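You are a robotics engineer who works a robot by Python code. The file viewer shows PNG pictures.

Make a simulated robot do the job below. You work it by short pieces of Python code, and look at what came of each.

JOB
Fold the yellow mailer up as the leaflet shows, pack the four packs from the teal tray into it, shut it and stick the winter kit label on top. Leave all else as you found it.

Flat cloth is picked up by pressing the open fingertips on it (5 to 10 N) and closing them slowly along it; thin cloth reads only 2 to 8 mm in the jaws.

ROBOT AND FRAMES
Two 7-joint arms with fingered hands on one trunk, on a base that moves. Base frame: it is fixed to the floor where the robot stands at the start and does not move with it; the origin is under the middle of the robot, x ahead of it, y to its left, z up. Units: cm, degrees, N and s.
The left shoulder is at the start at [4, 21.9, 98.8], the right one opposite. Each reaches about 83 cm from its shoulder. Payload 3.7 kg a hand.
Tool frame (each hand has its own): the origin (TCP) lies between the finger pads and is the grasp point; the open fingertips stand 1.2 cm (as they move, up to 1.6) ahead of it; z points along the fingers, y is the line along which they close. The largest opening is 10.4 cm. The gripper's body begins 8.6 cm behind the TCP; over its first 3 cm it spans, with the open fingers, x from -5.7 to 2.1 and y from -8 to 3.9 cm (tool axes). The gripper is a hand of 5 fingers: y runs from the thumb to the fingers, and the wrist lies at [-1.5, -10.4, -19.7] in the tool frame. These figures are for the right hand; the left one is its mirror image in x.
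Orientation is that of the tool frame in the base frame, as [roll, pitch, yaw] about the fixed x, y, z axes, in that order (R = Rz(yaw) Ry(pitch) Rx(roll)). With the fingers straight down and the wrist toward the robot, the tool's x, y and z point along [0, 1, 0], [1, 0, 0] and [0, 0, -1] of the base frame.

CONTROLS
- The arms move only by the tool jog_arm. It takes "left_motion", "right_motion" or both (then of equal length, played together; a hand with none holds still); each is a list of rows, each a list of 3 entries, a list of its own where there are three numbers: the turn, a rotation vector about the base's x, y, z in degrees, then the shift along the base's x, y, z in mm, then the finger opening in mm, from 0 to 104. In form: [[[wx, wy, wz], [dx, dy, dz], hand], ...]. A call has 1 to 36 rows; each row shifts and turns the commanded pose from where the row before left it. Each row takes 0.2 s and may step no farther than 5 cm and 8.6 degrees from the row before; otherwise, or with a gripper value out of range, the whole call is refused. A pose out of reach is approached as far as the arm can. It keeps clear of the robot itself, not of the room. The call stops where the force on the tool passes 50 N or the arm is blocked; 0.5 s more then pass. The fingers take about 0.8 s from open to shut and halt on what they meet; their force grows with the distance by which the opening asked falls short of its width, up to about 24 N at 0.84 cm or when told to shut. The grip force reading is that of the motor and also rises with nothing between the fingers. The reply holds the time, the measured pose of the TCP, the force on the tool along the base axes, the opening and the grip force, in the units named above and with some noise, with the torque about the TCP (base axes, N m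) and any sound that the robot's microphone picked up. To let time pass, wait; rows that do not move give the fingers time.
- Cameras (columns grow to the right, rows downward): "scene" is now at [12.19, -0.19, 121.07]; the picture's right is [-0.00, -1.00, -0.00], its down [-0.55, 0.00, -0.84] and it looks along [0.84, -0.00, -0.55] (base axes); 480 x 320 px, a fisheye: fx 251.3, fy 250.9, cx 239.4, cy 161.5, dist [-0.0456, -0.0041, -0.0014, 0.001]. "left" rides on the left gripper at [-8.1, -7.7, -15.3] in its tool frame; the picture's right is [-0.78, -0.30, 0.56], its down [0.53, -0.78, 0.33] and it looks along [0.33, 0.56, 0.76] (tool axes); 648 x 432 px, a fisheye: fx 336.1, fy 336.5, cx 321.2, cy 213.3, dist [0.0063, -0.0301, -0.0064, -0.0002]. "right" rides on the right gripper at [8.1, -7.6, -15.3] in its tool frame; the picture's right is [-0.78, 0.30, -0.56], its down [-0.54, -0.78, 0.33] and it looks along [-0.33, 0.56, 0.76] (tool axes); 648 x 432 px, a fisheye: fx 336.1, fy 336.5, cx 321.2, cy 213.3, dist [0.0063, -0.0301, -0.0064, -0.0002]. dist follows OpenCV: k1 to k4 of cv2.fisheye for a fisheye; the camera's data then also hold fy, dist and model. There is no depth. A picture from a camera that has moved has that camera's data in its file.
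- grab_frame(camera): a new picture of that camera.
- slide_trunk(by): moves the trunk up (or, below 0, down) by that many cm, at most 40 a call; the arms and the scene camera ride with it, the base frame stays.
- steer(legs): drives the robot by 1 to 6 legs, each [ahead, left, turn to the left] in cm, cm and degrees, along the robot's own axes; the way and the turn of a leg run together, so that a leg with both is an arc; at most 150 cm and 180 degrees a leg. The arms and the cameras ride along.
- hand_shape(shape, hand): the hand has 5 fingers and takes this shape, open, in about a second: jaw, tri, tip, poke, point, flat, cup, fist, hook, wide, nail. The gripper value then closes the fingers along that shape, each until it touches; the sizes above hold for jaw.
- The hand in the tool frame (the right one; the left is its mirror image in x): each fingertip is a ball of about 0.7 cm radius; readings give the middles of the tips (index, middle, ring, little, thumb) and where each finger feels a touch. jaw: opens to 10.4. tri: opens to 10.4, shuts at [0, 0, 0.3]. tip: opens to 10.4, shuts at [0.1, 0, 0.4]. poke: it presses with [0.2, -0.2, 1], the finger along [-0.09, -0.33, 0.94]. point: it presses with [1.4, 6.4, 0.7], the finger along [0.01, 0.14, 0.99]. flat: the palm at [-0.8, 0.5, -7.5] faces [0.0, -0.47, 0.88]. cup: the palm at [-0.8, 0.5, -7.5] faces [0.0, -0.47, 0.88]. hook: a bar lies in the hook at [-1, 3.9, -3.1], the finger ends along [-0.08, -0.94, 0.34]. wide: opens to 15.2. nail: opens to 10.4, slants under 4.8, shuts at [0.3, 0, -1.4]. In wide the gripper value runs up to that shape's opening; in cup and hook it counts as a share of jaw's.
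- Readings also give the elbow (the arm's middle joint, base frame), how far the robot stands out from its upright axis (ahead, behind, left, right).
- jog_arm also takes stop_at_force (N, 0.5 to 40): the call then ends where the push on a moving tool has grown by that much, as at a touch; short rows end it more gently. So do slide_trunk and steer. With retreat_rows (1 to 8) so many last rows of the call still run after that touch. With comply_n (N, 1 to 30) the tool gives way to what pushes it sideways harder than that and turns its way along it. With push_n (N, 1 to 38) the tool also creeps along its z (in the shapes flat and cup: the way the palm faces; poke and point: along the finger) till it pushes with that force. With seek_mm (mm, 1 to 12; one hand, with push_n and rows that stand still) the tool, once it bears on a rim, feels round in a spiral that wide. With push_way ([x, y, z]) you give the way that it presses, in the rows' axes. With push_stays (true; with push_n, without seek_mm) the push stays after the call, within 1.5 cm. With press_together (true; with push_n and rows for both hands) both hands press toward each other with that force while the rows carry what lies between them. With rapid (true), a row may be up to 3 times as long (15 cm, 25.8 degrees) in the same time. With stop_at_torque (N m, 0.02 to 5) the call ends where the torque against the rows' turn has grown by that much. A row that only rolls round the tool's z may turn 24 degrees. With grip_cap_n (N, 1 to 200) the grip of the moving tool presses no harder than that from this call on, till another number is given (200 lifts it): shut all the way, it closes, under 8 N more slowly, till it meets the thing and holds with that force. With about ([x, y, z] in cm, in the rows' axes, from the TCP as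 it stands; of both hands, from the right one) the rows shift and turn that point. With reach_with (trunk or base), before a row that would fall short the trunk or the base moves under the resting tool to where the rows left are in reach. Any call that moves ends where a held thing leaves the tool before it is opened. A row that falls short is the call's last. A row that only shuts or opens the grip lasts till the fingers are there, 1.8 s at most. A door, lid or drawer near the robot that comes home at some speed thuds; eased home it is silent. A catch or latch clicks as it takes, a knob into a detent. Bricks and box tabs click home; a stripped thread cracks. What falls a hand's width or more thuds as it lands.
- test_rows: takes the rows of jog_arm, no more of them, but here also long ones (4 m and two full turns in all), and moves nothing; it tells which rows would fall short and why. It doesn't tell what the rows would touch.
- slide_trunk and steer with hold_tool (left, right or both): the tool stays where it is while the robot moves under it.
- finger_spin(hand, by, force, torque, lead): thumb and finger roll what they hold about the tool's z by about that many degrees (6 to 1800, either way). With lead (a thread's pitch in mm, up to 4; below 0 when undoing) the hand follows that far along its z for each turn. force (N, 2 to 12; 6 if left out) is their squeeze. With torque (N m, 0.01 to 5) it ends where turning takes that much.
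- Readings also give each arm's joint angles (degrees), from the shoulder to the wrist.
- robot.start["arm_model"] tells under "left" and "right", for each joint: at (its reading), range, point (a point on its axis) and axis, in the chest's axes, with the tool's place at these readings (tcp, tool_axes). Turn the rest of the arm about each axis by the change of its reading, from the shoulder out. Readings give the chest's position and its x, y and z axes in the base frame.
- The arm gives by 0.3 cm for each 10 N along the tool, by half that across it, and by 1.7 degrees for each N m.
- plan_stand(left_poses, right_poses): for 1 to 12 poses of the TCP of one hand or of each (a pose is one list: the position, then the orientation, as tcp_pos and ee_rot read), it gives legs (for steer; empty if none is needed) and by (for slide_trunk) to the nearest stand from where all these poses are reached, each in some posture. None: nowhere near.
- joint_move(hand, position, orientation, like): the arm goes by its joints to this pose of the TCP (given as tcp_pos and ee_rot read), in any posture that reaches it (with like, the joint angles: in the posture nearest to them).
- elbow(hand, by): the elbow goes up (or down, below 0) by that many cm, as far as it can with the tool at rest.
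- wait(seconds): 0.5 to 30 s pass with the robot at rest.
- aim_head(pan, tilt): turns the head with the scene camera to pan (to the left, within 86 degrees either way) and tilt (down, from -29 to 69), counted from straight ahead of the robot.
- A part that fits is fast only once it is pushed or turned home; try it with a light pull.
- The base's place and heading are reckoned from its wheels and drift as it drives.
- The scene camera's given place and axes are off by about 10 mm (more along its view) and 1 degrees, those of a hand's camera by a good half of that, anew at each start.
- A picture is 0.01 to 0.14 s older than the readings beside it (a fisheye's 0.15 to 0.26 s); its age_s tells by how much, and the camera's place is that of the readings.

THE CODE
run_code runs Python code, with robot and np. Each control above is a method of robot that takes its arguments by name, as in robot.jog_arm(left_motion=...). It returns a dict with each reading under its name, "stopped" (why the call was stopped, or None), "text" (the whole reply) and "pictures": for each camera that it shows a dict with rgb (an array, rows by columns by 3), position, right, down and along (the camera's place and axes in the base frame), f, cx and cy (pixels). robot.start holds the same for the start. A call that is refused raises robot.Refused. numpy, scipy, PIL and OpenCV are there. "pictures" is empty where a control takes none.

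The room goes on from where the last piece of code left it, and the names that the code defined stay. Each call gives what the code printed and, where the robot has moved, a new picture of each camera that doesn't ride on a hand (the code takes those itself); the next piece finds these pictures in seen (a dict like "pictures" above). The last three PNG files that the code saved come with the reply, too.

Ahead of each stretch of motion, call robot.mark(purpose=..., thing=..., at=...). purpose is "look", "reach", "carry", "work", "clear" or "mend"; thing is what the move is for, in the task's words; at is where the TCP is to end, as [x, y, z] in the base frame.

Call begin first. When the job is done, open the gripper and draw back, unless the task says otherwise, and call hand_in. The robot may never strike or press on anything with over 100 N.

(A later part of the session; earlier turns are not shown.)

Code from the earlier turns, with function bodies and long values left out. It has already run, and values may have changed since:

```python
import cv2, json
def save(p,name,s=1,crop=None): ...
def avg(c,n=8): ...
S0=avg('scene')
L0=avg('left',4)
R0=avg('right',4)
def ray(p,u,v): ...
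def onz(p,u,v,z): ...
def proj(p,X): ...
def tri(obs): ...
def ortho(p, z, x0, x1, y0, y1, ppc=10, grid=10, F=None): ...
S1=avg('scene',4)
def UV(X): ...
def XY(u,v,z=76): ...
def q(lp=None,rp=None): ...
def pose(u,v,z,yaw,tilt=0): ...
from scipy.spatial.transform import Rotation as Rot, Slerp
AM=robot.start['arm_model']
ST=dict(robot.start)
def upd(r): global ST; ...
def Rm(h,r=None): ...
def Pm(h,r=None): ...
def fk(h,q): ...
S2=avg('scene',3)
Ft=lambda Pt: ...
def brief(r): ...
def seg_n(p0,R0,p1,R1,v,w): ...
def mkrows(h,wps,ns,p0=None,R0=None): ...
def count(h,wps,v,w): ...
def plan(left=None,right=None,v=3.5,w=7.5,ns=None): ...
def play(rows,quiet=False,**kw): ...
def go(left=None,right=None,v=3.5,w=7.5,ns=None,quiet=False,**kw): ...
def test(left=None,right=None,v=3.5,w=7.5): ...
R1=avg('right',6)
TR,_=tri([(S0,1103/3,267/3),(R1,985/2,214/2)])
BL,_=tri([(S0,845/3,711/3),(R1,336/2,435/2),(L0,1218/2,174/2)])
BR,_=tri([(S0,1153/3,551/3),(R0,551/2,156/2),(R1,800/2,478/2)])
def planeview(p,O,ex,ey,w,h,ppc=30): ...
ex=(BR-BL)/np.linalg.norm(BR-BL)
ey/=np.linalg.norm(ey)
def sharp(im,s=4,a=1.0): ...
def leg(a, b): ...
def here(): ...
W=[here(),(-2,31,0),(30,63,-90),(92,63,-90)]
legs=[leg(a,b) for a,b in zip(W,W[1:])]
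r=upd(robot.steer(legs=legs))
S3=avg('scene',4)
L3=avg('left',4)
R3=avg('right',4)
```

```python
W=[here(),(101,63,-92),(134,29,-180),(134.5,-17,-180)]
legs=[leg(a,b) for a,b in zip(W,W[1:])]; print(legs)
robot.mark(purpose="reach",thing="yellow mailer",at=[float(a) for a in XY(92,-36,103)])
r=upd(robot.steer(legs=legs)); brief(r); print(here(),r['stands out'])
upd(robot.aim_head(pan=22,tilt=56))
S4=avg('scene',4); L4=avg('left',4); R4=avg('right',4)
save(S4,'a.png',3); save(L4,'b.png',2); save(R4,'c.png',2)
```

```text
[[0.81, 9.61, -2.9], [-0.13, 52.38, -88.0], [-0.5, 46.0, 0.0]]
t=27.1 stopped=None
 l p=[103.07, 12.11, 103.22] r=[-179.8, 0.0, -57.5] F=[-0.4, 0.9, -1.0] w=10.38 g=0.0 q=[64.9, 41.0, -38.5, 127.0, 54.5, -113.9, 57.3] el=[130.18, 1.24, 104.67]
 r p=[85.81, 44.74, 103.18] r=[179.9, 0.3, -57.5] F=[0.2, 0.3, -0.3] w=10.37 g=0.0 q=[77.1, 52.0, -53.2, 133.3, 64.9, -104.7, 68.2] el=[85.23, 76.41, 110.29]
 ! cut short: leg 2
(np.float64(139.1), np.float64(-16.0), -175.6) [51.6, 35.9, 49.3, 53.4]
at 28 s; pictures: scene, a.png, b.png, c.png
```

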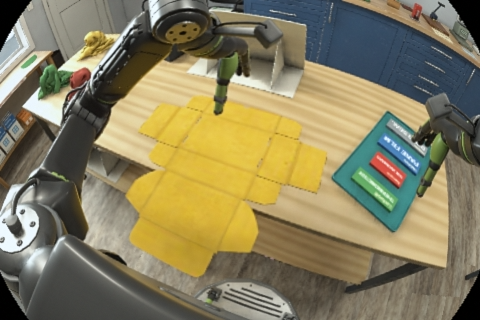

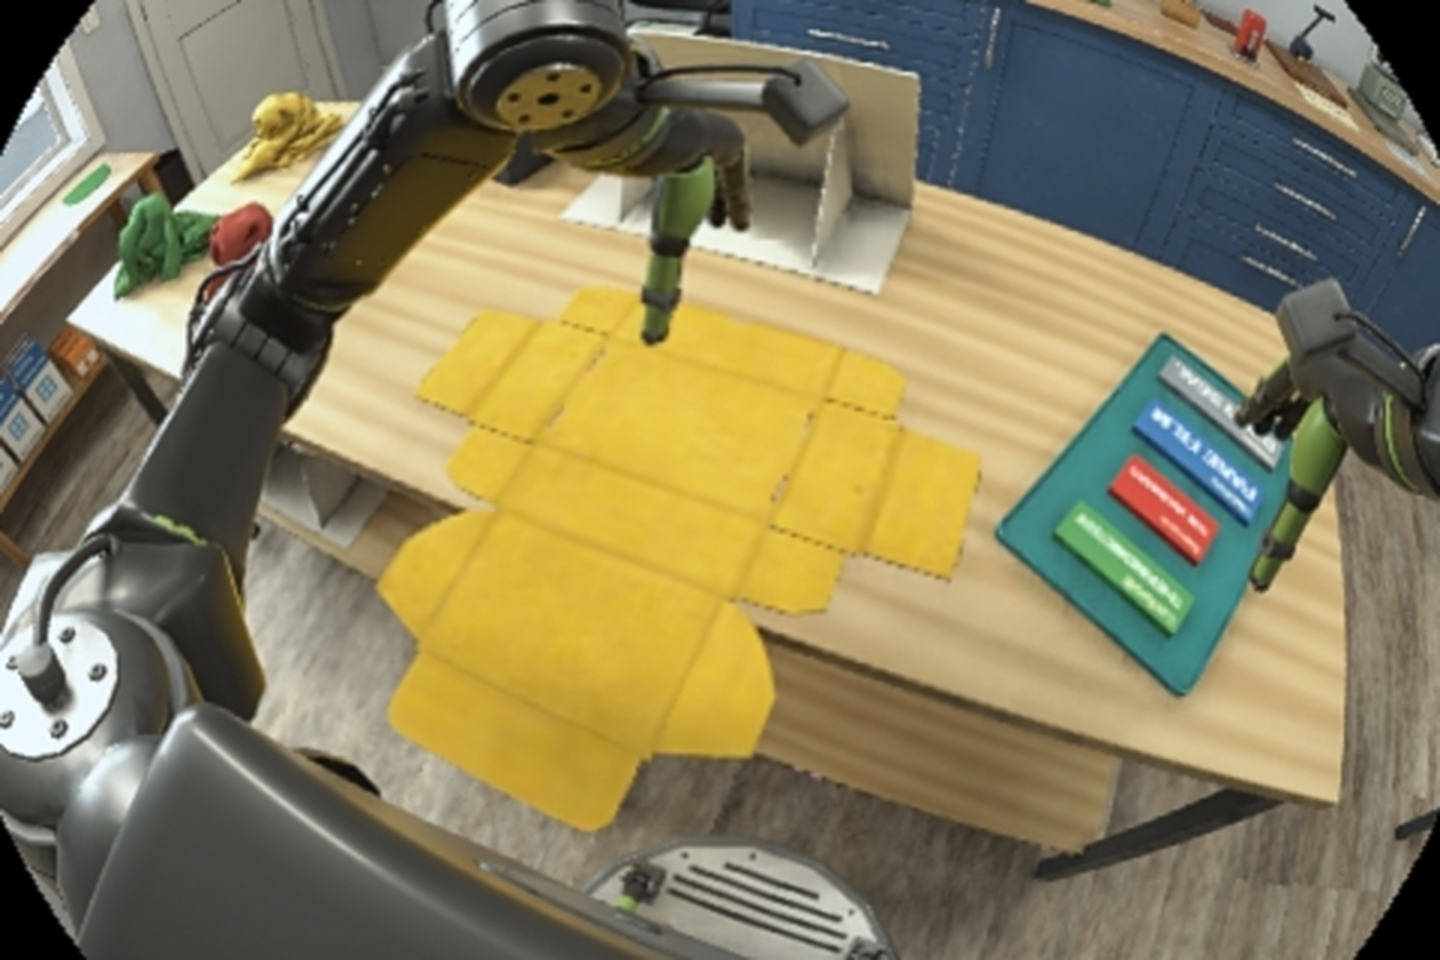

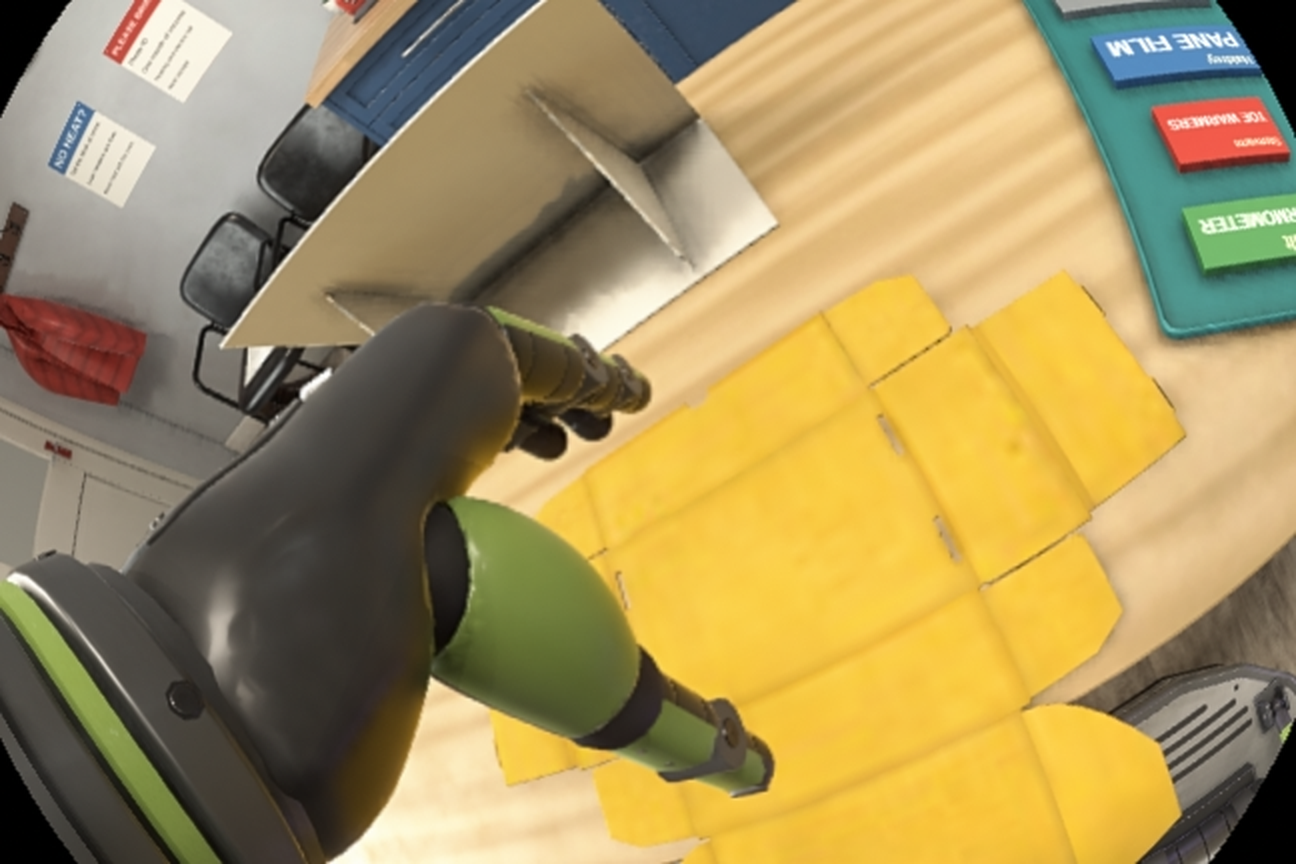

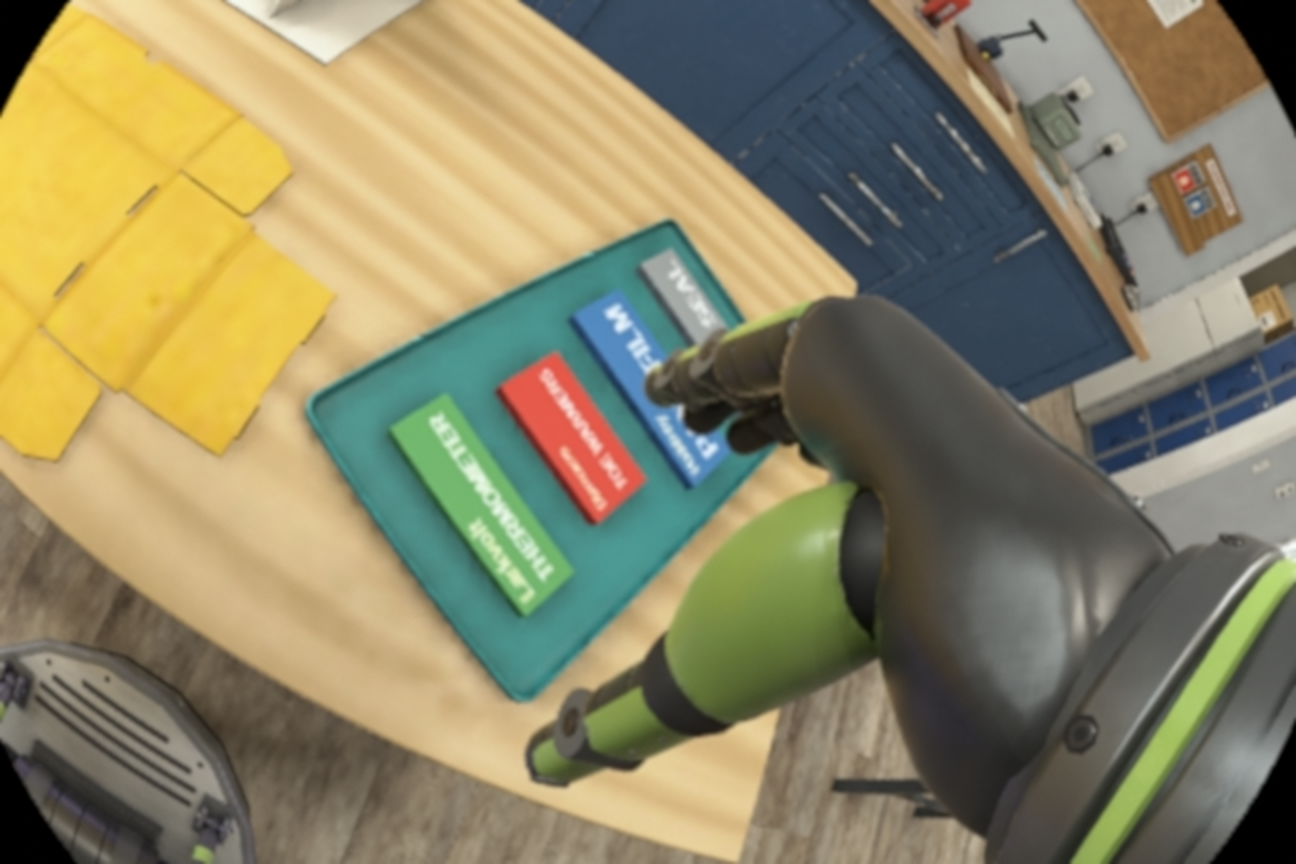

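```python
# work frame W: x into the bench from the aisle, y to the robot's left, origin at bench edge near the blank
def setW(u,v,ang):
    global WO,WR,WA
    WO=XY(u,v,0); WA=ang; WR=Rot.from_euler('z',ang,degrees=True)
setW(101.5,-44,28+180)
def B(p): return np.asarray(p,float)@WR.as_matrix().T+WO
def Wp(p): return (np.asarray(p,float)-WO)@WR.as_matrix()
for n,p in zip('abc',(S4,L4,R4)):
    save(ortho(p,75,-28,52,-68,36,13,5,B),n+'.png')
print(Wp(ST['chest position']))
```

```text
[-37.51291476 -27.83526898 113.77      ]
at 28 s; pictures: a.png, b.png, c.png
```

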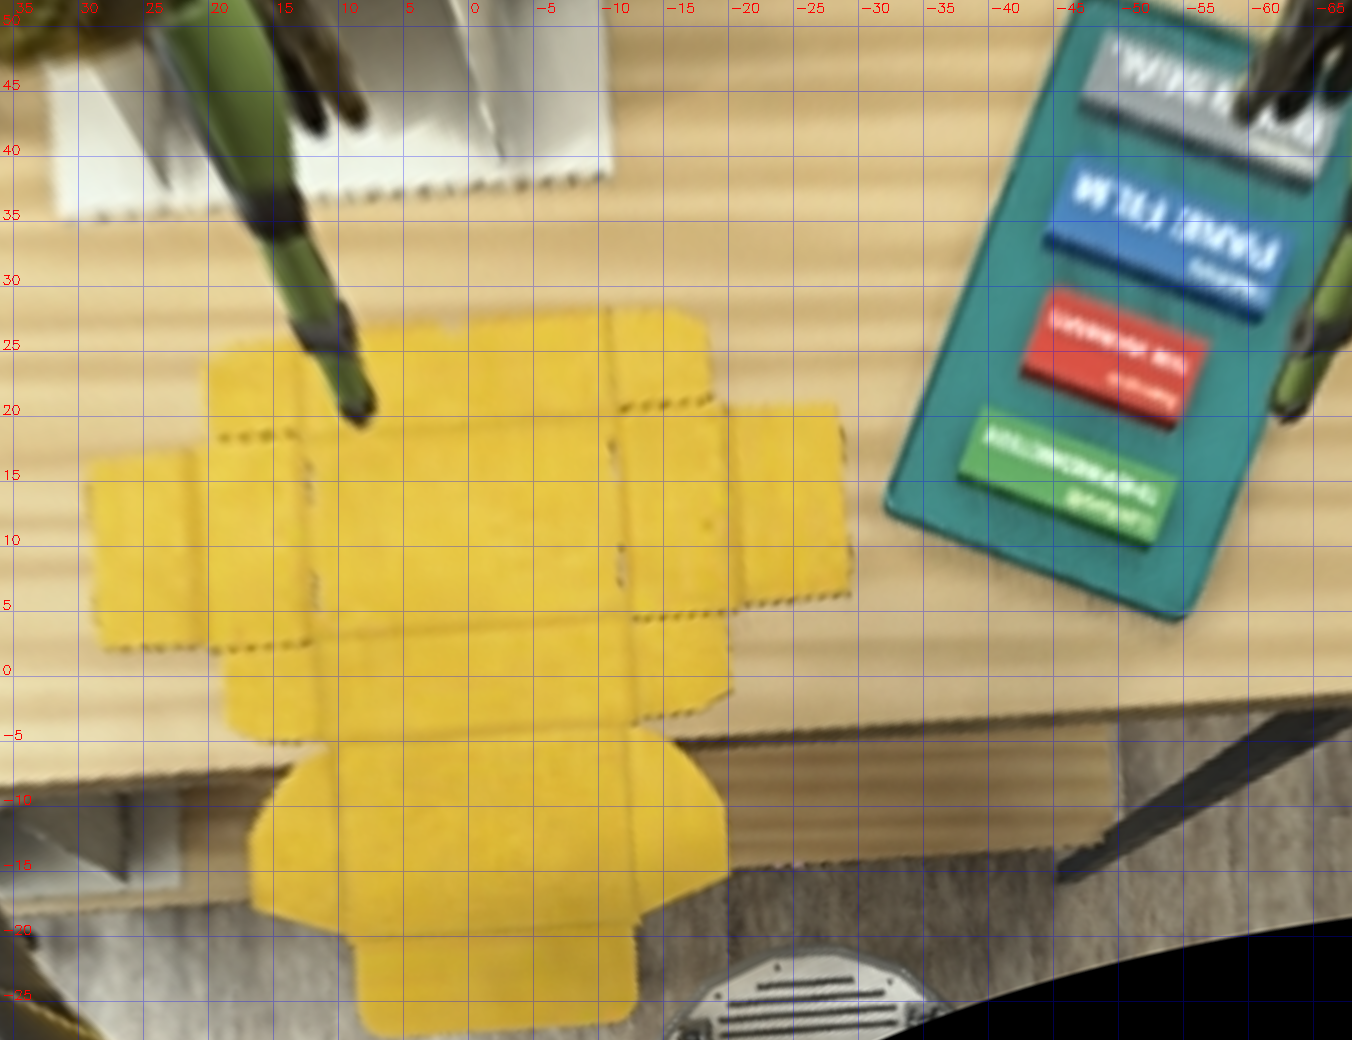

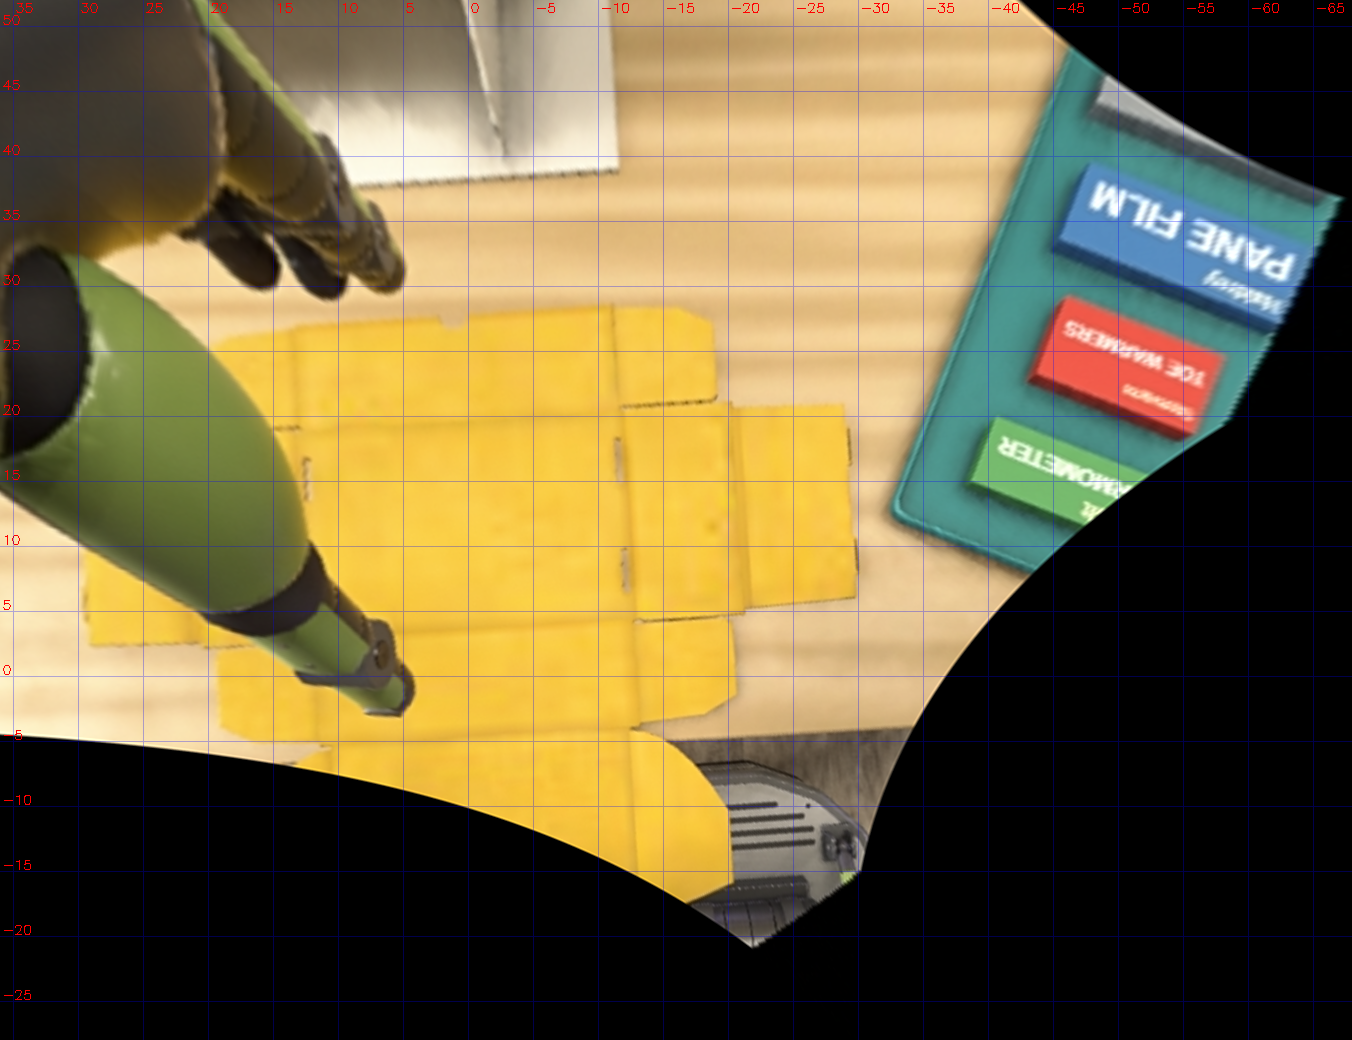

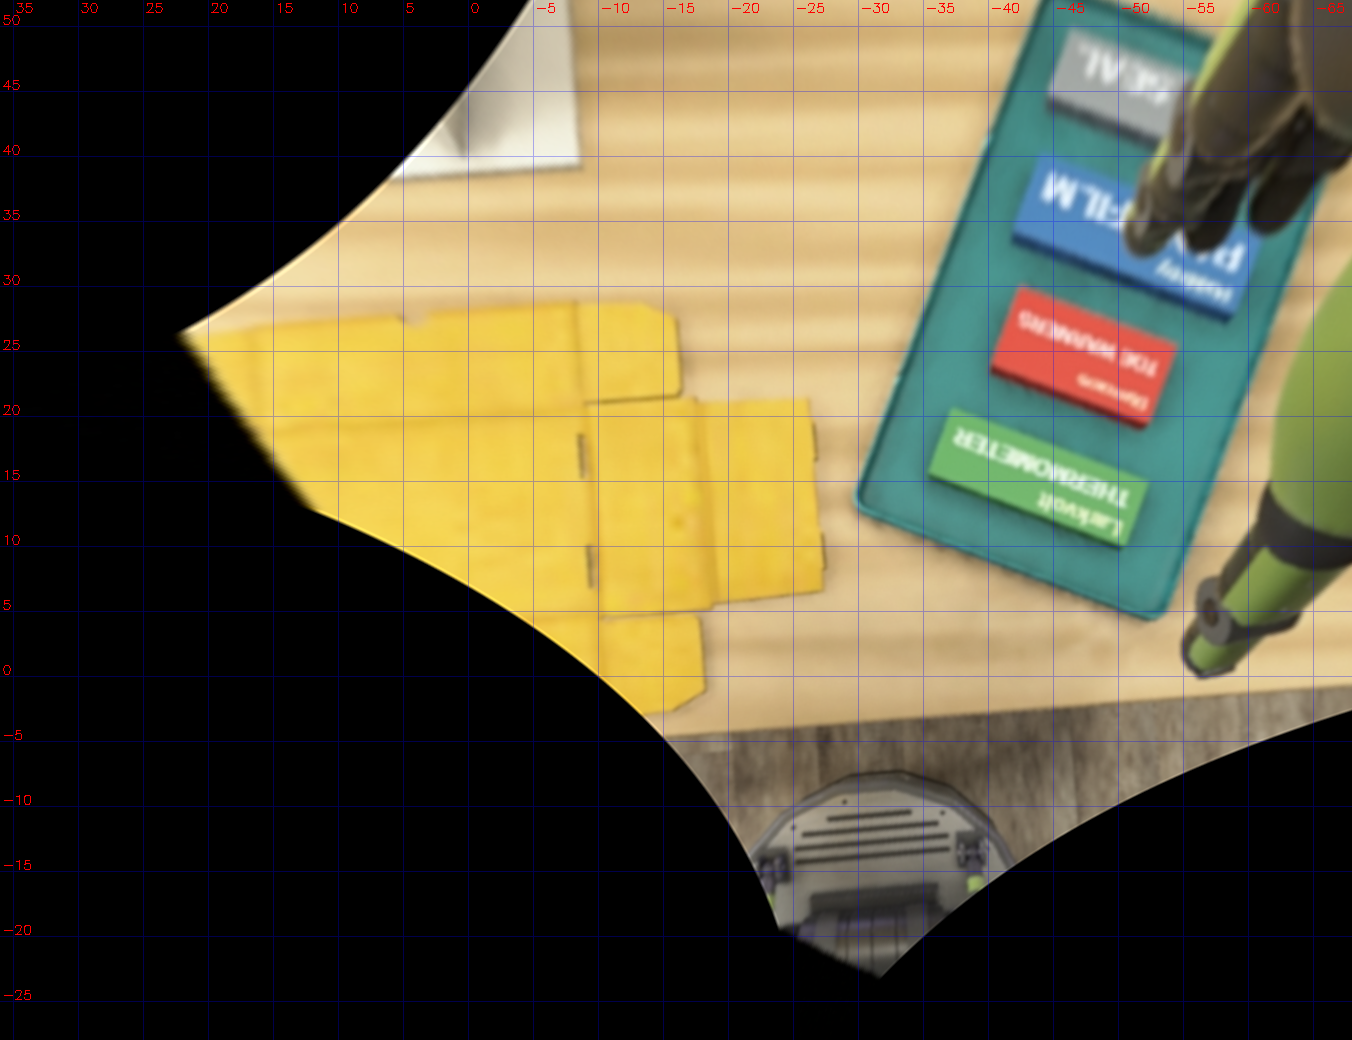

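```python
from scipy.optimize import least_squares
o=B([-5.85,0.3,0]); WO=o; WA=211.9; WR=Rot.from_euler('z',WA,degrees=True)
CAL={c:np.zeros(6) for c in ('scene','left','right')}
STN={4:np.zeros(3)}
def tag(p,c,s): p['cam']=c; p['stn']=s; return p
for p,c,s in [(S0,'scene',0),(L0,'left',0),(R0,'right',0),(R1,'right',0),(S1,'scene',0),(S2,'scene',0),(S3,'scene',3),(L3,'left',3),(R3,'right',3),(S4,'scene',4),(L4,'left',4),(R4,'right',4)]: tag(p,c,s)
# station: W = Rz(a)*(p - 0) + t  applied after nominal Wp
def fitstn(u,v,ang):
    o=Wp(XY(u,v,0)); a=WA-ang
    R=Rot.from_euler('z',a,degrees=True); t=-R.apply(o); return np.array([t[0],t[1],a])
STN[0]=fitstn(101.5,-45.0,208); STN[3]=fitstn(102.8,-44,209.3)
def cw(p,cal=None,stn=None):
    c=(cal or CAL)[p['cam']]; s=(stn or STN).get(p['stn'],np.zeros(3))
    M=np.stack([p['right'],p['down'],p['along']],1); 
    Uu,_,Vt=np.linalg.svd(M); M=Uu@Vt
    pos=p['position']+M@c[3:]; M=M@Rot.from_rotvec(np.radians(c[:3])).as_matrix()
    pos=Wp(pos); M=WR.as_matrix().T@M
    Rs=Rot.from_euler('z',s[2],degrees=True).as_matrix(); pos=Rs@pos+[s[0],s[1],0]; M=Rs@M
    q=dict(p); q.update(position=pos,right=M[:,0],down=M[:,1],along=M[:,2]); return q
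PICS={'S0':S0,'L0':L0,'R1':R1,'S3':S3,'L3':L3,'R3':R3,'S4':S4,'L4':L4,'R4':R4}
ims=[ortho(cw(p),75.5,-25,75,-78,36,4,10) for p in PICS.values()]
save(np.vstack([np.hstack(ims[i*3:i*3+3]) for i in range(3)]),'a.png')
```

```text
at 28 s; pictures: a.png
```

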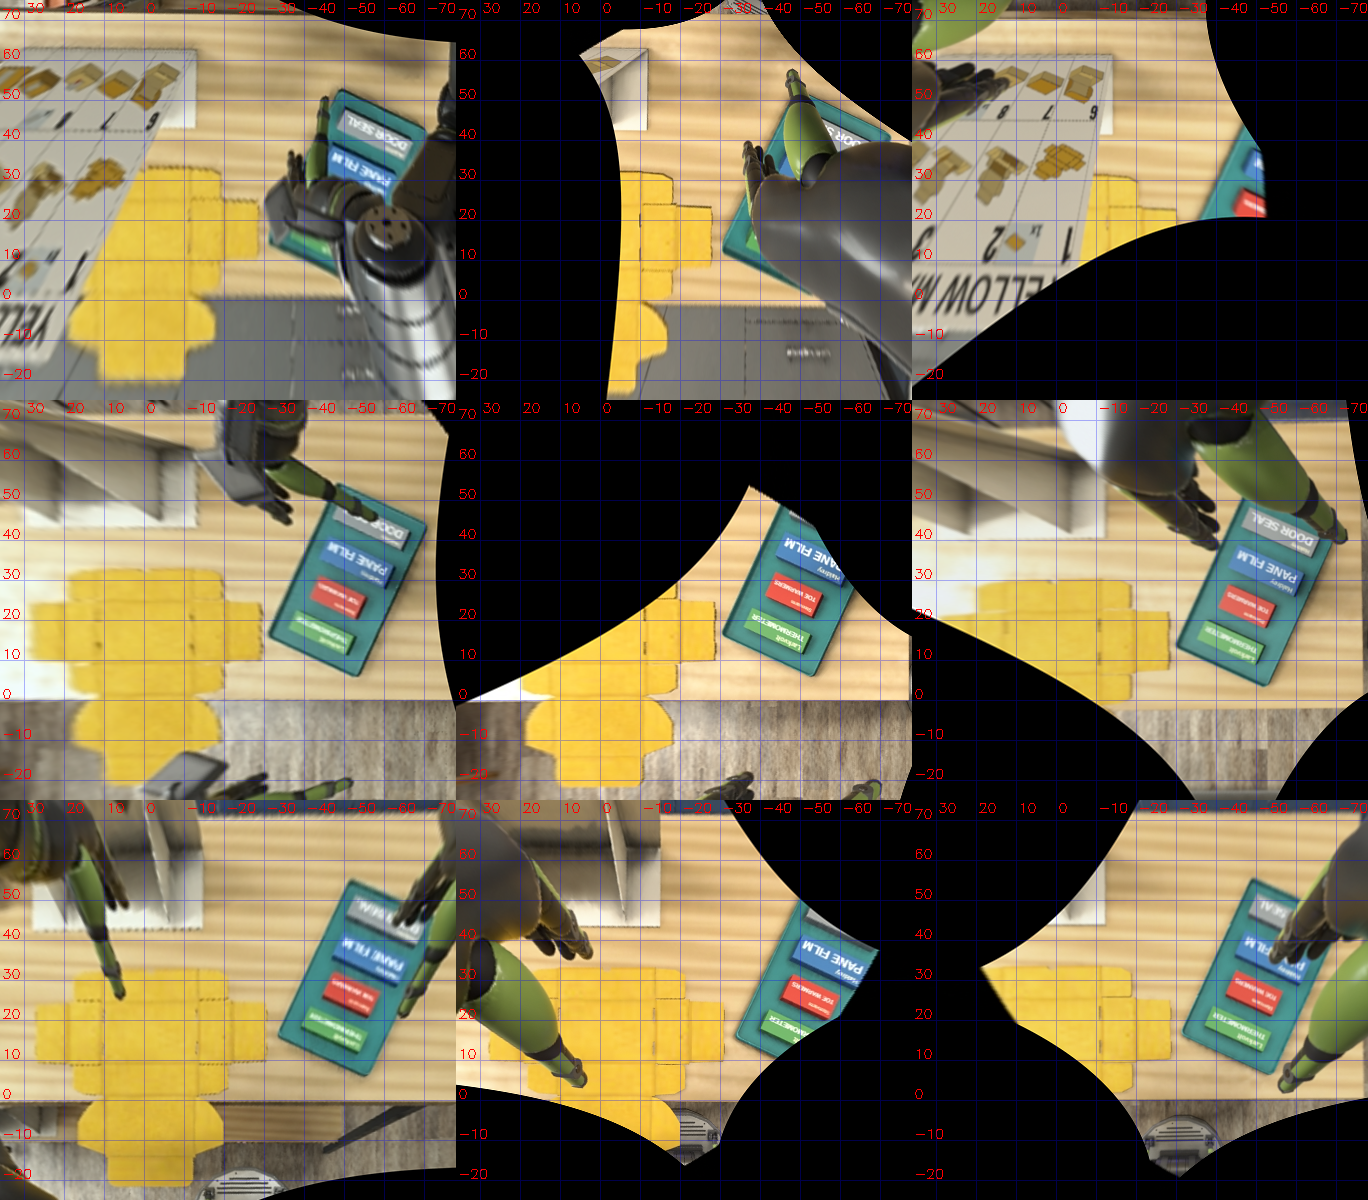

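```python
def patch(q,x,y,z,half,ppc=10):
    im=ortho(q,z,x-half,x+half,y-half,y+half,ppc,0).astype(np.float32)
    return im
def hp(im,s=12): 
    im=cv2.GaussianBlur(im,(0,0),1.3); return im-cv2.GaussianBlur(im,(0,0),s)
def match(qa,qb,x,y,z,th_=2.2,sr=4.0,ppc=10):
    T=hp(patch(qa,x,y,z,th_+2))[20:-20,20:-20]; I0=patch(qb,x,y,z,th_+sr); I=hp(I0)
    res=cv2.matchTemplate(I,T,cv2.TM_CCOEFF_NORMED); _,m,_,loc=cv2.minMaxLoc(res)
    c,r_=loc
    if c in(0,res.shape[1]-1) or r_ in (0,res.shape[0]-1): return None,0
    dc=0.5*(res[r_,c-1]-res[r_,c+1])/(res[r_,c-1]-2*res[r_,c]+res[r_,c+1]); dr=0.5*(res[r_-1,c]-res[r_+1,c])/(res[r_-1,c]-2*res[r_,c]+res[r_+1,c])
    cx=(res.shape[1]-1)/2; cy=(res.shape[0]-1)/2
    return np.array([x-(r_+dr-cy)/ppc,y-(c+dc-cx)/ppc,z]),m
def o2w(col,row):  # from the earlier 13 px/cm orthos (old W)
    x=52-row/13; y=36-col/13; a=np.radians(3.9); x-=-5.85; y-=0.3
    return np.array([x*np.cos(a)+y*np.sin(a),-x*np.sin(a)+y*np.cos(a)])
FE=[('L4',619,170,75.5),('L4',845,404,75.5),('L4',857,597,75.5),('L4',718,402,75.5),('L4',738,610,75.5),('L4',695,310,75.5),('L4',452,320,75.5),('L4',618,455,75.5),('L4',626,570,75.5),('L4',720,708,75.5),('L4',640,728,75.5),('L4',895,512,76.5),('L4',730,880,75),('L4',90,645,75.5),('L4',232,732,75.5),
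    ('S4',352,925,75),('S4',637,925,75),('S4',255,905,75),('S4',365,1030,75),('S4',630,1012,75),('S4',90,462,75.5),('S4',60,215,75.5),('S4',215,352,75.5),
    ('R4',1155,615,76.5),('R4',985,437,77.5),('R4',1100,490,77.5),('R4',1040,322,77.5),('R4',1140,365,77.5),('R4',1062,192,77.5),('R4',1215,262,77.5),('R4',1090,65,77.5)]
OBS=[];PTS=[]
for k,(ref,c,r_,z) in enumerate(FE):
    x,y=o2w(c,r_); qa=cw(PICS[ref])
    # pixel of that ortho point (made at z=75)
    uv=proj(qa,[x,y,75]); X=onz(qa,uv[0],uv[1],z); ob=[(ref,uv)]
    for n,p in PICS.items():
        if n==ref: continue
        qb=cw(p); u=proj(qb,X); H,Wd=p['rgb'].shape[:2]
        if not(5<u[0]<Wd-5 and 5<u[1]<H-5): continue
        Y,m=match(qa,qb,X[0],X[1],z)
        if Y is not None and m>0.68: ob.append((n,proj(qb,Y)))
    if len(ob)>1:
        for n,u in ob: OBS.append((len(PTS),n,u))
        PTS.append([X,k])
print(len(PTS),len(OBS),{n:sum(o[1]==n for o in OBS) for n in PICS})
flat=[i for i,(X,k) in enumerate(PTS) if FE[k][3]==75.5]
def unpack(x):
    cal={c:x[i*6:i*6+6] for i,c in enumerate(('scene','left','right'))}
    stn={0:x[18:21],3:x[21:24],4:np.zeros(3)}
    return cal,stn,x[24],x[25:].reshape(-1,3)
def res(x):
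    cal,stn,zt,Xs=unpack(x); Q={n:cw(p,cal,stn) for n,p in PICS.items()}
    e=[(proj(Q[n],Xs[i])-u)/0.5 for i,n,u in OBS]
    pr=[cal['scene']/[.7,.7,.7,.6,.6,1],cal['left']/[.5,.5,.5,.4,.4,.6],cal['right']/[.5,.5,.5,.4,.4,.6],(Xs[flat,2]-zt)/0.1]
    return np.concatenate([np.ravel(e)]+pr)
x0=np.concatenate([np.zeros(18),STN[0],STN[3],[75.5],np.ravel([p[0] for p in PTS])])
so=least_squares(res,x0,loss='soft_l1',max_nfev=60)
e=so.fun[:2*len(OBS)].reshape(-1,2)*0.5; good=np.hypot(*e.T)<2.5
print(good.sum(),len(good)); OBS=[o for o,g in zip(OBS,good) if g]
so=least_squares(res,so.x,loss='soft_l1',max_nfev=60)
cal,stn,zt,Xs=unpack(so.x); print({k:v.round(2) for k,v in cal.items()},zt,np.sqrt(np.mean(so.fun[:2*len(OBS)]**2))*0.5)
sd=np.sqrt(np.diag(np.linalg.pinv(so.jac.T@so.jac)));print(sd[:25].round(2))
for (X,k),Y in zip(PTS,Xs): print(k,Y.round(2))
```

```text
29 140 {'S0': 11, 'L0': 7, 'R1': 4, 'S3': 19, 'L3': 16, 'R3': 18, 'S4': 28, 'L4': 19, 'R4': 18}
138 140
{'scene': array([ 0.36, -0.29,  0.55,  0.45, -0.29,  0.07]), 'left': array([ 0.3 , -0.  ,  0.02, -0.1 ,  0.27, -0.1 ]), 'right': array([-0.42,  0.84,  0.53,  0.29,  0.98, -0.43])} 77.34990560129417 0.34814235629934764
[0.13 0.2  0.14 0.34 0.31 0.19 0.17 0.15 0.16 0.29 0.32 0.25 0.16 0.14
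 0.17 0.26 0.25 0.32 0.69 0.69 0.12 0.33 0.56 0.08 0.4 ]
0 [ 41.65 -14.89  77.43]
1 [ 23.48 -30.2   77.31]
2 [  9.36 -30.04  77.27]
3 [ 24.3  -20.95  77.34]
4 [  9.01 -21.32  77.32]
5 [ 31.08 -19.74  77.36]
6 [31.63 -1.98 77.36]
7 [ 20.88 -13.37  77.42]
8 [ 12.46 -13.36  77.42]
9 [  2.03 -19.48  77.3 ]
10 [  0.94 -13.57  77.43]
11 [ 15.4  -33.54  78.06]
12 [-10.55 -19.34  77.32]
13 [ 9.78 26.   77.32]
14 [ 2.75 16.06 77.34]
15 [-12.37   8.72  77.35]
16 [-13.93 -12.47  77.3 ]
17 [-10.38  15.79  77.41]
18 [-20.28   8.33  77.26]
19 [-20.32 -11.48  77.36]
21 [42.47 26.85 77.33]
22 [31.15 15.85 77.32]
23 [  5.56 -53.92  77.61]
24 [ 18.93 -42.46  78.7 ]
25 [ 14.53 -50.27  78.72]
26 [ 26.8  -47.05  78.64]
27 [ 23.15 -53.89  78.71]
28 [ 35.88 -49.42  78.71]
30 [ 44.81 -52.21  78.71]
at 28 s; pictures: none, as the robot has not moved
```

```python
CAL.update({k:v.copy() for k,v in cal.items()}); STN.update({k:v.copy() for k,v in stn.items()})
ZT=77.35
save(sharp(ortho(cw(L4),ZT,-14,36,-34,30,22,0),8,1.5),'a.png')
save(ortho(cw(L4),ZT,-14,36,-34,30,22,2),'b.png')
save(ortho(cw(S4),ZT,-24,36,-34,30,20,2),'c.png')
```

```text
at 28 s; pictures: a.png, b.png, c.png
```

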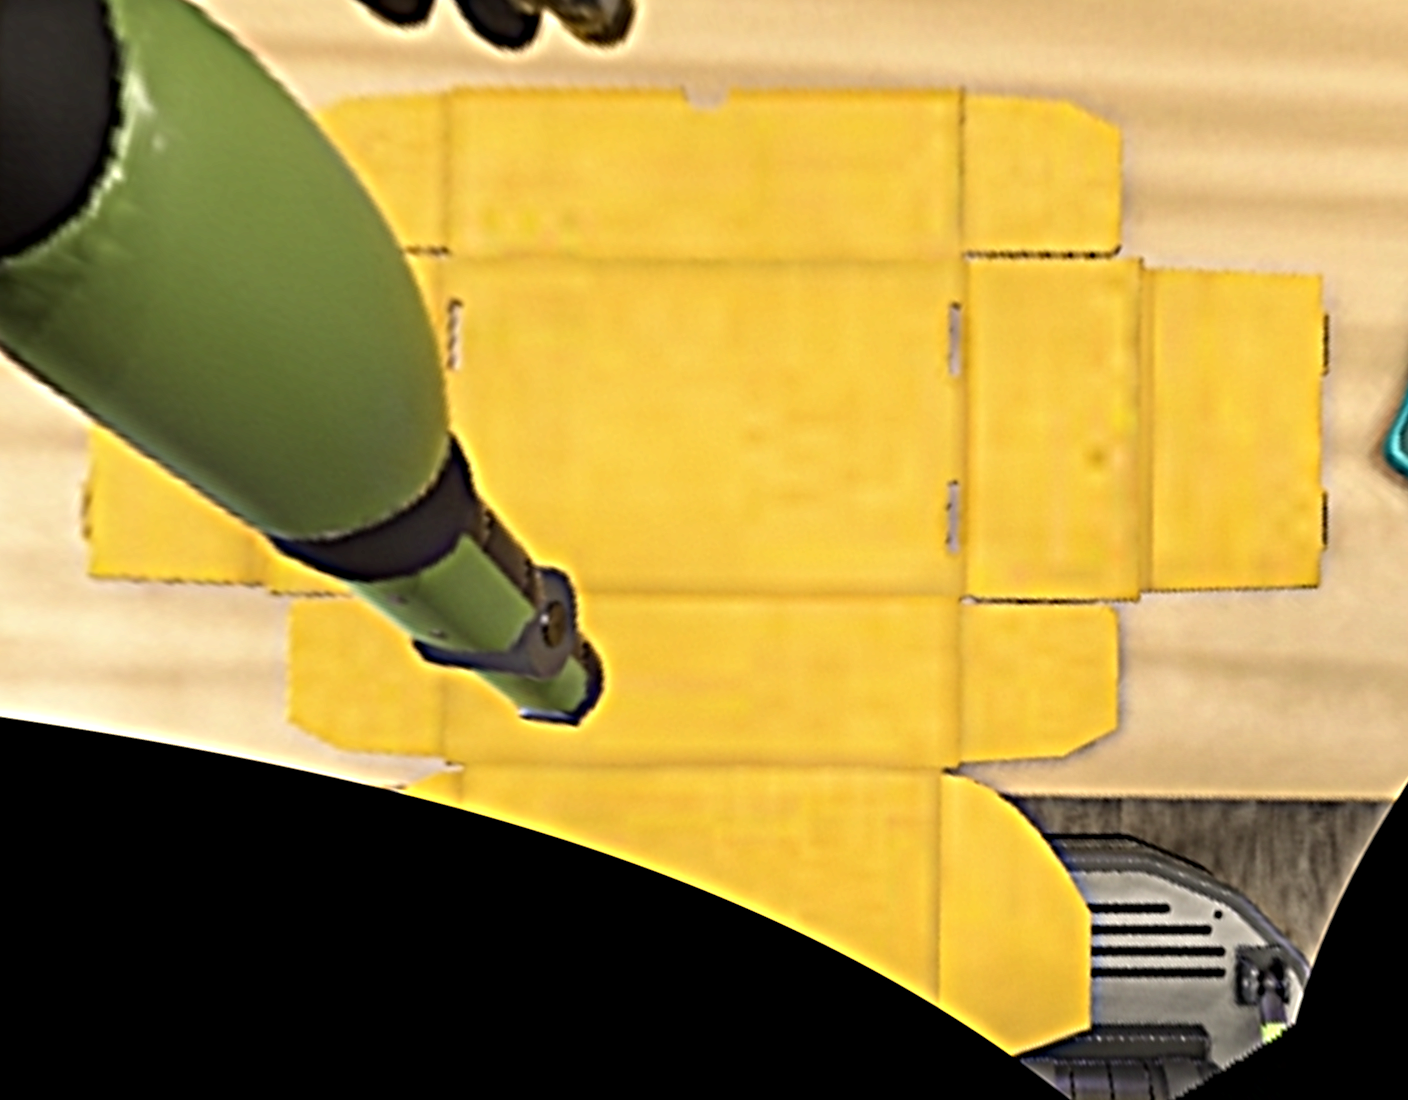

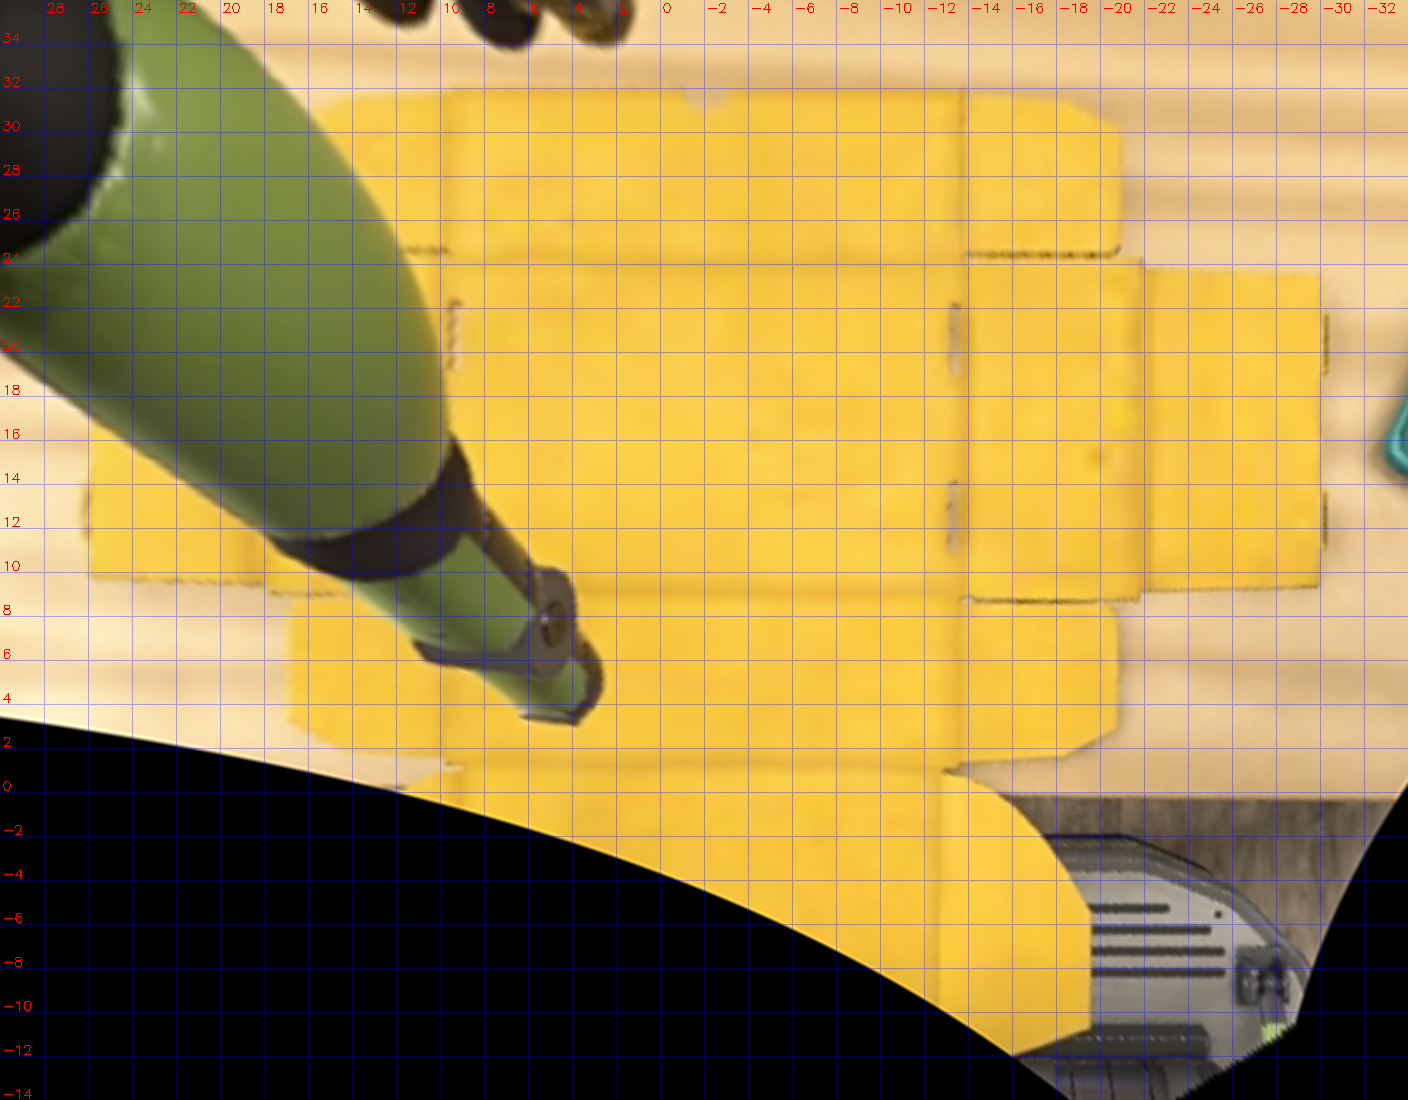

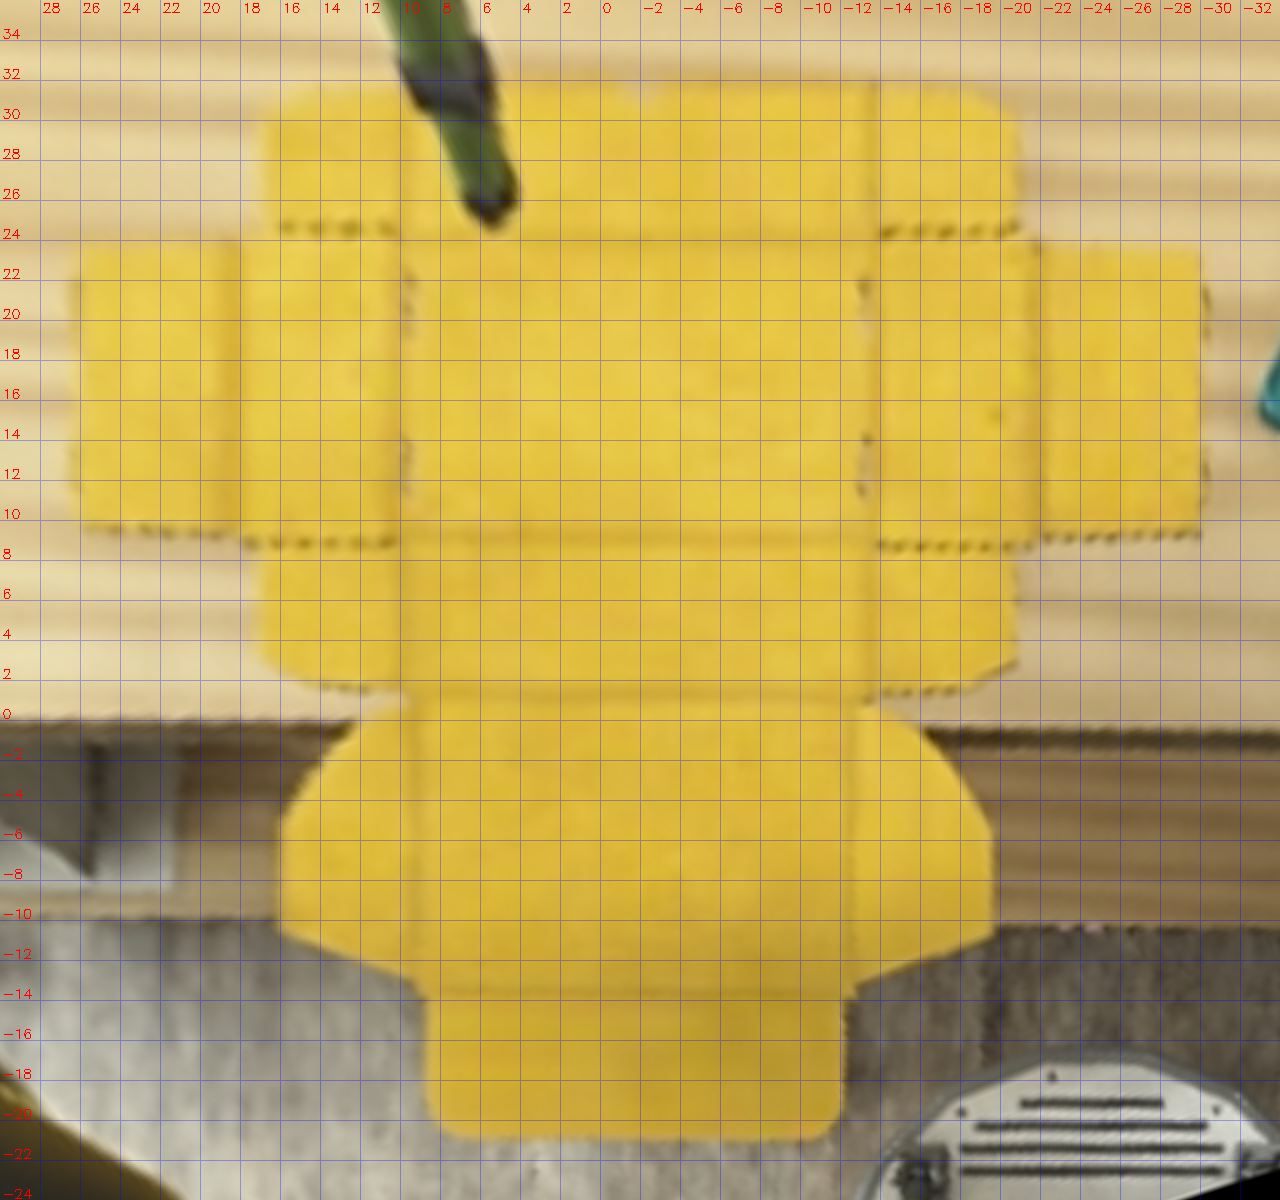

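```python
def unit(a): a=np.asarray(a,float); return a/np.linalg.norm(a)
def ori(z,y):
    z=unit(z); y=np.asarray(y,float); y=unit(y-z*(y@z)); return Rot.from_matrix(np.stack([np.cross(y,z),y,z],1))
def rz(a): return Rot.from_euler('z',a,degrees=True)
def ry(a): return Rot.from_euler('y',a,degrees=True)
def rx(a): return Rot.from_euler('x',a,degrees=True)
D0=ori([0,0,-1],[1,0,0])
def PW(h): return Wp(Pm(h))
def RW(h): return WR.inv()*Rm(h)
def wp(p=None,R=None,o=None): return (None if p is None else B(p),None if R is None else WR*R,o)
def chestW():
    return Wp(ST['chest position']), WR.as_matrix().T@np.array(ST['chest axes']).T
def ik(h,p,R,q0=None,chest=None,wmid=0.02):
    c,C=chest or chestW(); pt=C.T@(np.array(p,float)-c); Rt=C.T@R.as_matrix()
    rg=np.array(AM[h]['range']); mid=rg.mean(1); half=(rg[:,1]-rg[:,0])/2
    q0=np.clip(np.array(ST[h+'_joint angles'] if q0 is None else q0,float),rg[:,0]+.1,rg[:,1]-.1)
    def f(q):
        t,M,_=fk(h,q); return np.concatenate([(t-pt),Rot.from_matrix(M@Rt.T).as_rotvec()*30,wmid*10*((q-mid)/half)**3,0.001*(q-q0)])
    s=least_squares(f,q0,bounds=(rg[:,0],rg[:,1]),max_nfev=60)
    t,M,pts=fk(h,s.x)
    return s.x,np.linalg.norm(s.fun[:6]),pts@C.T+c
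def ikpath(h,poses,chest=None,q=None):
    for p,R in poses:
        q,e,pts=ik(h,p,R,q,chest); print(np.round(p,1),q.round(0),'err %.2f'%e,'elbow',pts[3].round(0),'wrist',pts[5].round(0))
    return q
print(chestW(),PW('left'),PW('right'))
def RL(yaw,pitch=0,roll=0):
    # left hand, index side up, pointing yaw deg from +x, pitched down
    return rz(yaw)*ry(pitch)*rx(roll)*ori([1,0,0],[0,1,0])
ikpath('left',[([5,20,95],RL(-40,60,-40)),([-6,22,82],RL(-55,25)),([-6,18,74],RL(-60,5)),([-4,5.5,74],RL(-60,0)),([0,5,82],RL(-50,10)),([7,5,87],RL(-35,20)),([13,5,86],RL(-30,30))])
RH=rx(35)*rz(90)*D0
print(RH.as_matrix().round(2))
ikpath('right',[([15,-25,95],rx(15)*rz(45)*D0),([20,-11.5,78.5],RH)])
```

```text
(array([-33.50322078, -25.91655319, 113.77      ]), array([[ 9.99909322e-01, -1.09657164e-02,  1.78110537e-03],
       [ 1.09657164e-02,  9.99909322e-01, -1.66323985e-04],
       [-1.80000000e-03,  1.00000000e-04,  1.00000000e+00]])) [ 10.12149673  -7.13262063 103.11      ] [  7.38462171 -44.04048314 103.26      ]
[ 5 20 95] [-14.  73.  27. 124.  57. -98. 117.] err 0.00 elbow [-30.  27. 105.] wrist [ -5.  16. 115.]
[-6 22 82] [-23.  16.  62.  98.  95. -75.   0.] err 0.00 elbow [-41.   7.  86.] wrist [-25.  31.  89.]
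[-6 18 74] [-17.  15.  55.  70. 112. -82. -20.] err 0.00 elbow [-38.   6.  85.] wrist [-25.  30.  74.]
[-4.   5.5 74. ] [-25.   2.  40.  87. 116. -69. -22.] err 0.00 elbow [-42.  -2.  84.] wrist [-23.  17.  72.]
[ 0  5 82] [-34.   4.  33. 116. 100. -41.   1.] err 0.00 elbow [-46.  -1.  87.] wrist [-21.  13.  84.]
[ 7  5 87] [-25.   4.  24. 132.  34. -37.  58.] err 0.00 elbow [-42.  -1.  84.] wrist [-15.   7.  92.]
[13  5 86] [-13.  13.  11. 128.   5. -51.  82.] err 0.00 elbow [-35.   4.  83.] wrist [-8.  5. 95.]
[[-1.    0.    0.  ]
 [ 0.    0.82  0.57]
 [ 0.    0.57 -0.82]]
[ 15 -25  95] [ 67.  34. -64. 108.  64. -59.  28.] err 0.00 elbow [ -4. -64. 104.] wrist [  9. -38. 112.]
[ 20.  -11.5  78.5] [ 50.  -3. -43.  38. 104. -60. -90.] err 0.00 elbow [ -4. -44.  95.] wrist [ 21. -31.  89.]
at 28 s; pictures: none, as the robot has not moved
```

```python
RH=rx(30)*rz(90)*D0
Lw=[wp([3,16,97],RL(-35,65,-45),60),wp([-6,23,84],RL(-55,28,-10),15),wp([-7,21,73.5],RL(-60,3),8),wp([-5,4.5,73.5],RL(-60,0),8)]
Rw=[wp([13,-30,98],rx(10)*rz(35)*D0,60),wp([18,-17,89],rx(24)*rz(75)*D0,15),wp([19,-11,82],RH,6),wp([19,-10.5,80.5],RH,6)]
rows=plan(Lw,Rw); print(len(rows['left']))
test(Lw,Rw)
```

```text
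32
every row is in reach
left fingertips at the last pose, as now bent (base frame): [[119.4, 5.2, 74.3], [119.3, 5.2, 72.6], [119.6, 4.9, 70.9], [121.4, 4.3, 69.4], [125.0, 15.5, 73.7]]
right fingertips at the last pose, as now bent (base frame): [[97.1, 6.1, 83.0], [95.7, 5.1, 83.0], [94.2, 4.3, 83.3], [92.3, 4.5, 84.9], [91.2, 14.4, 77.3]]
at 28 s; pictures: scene
```

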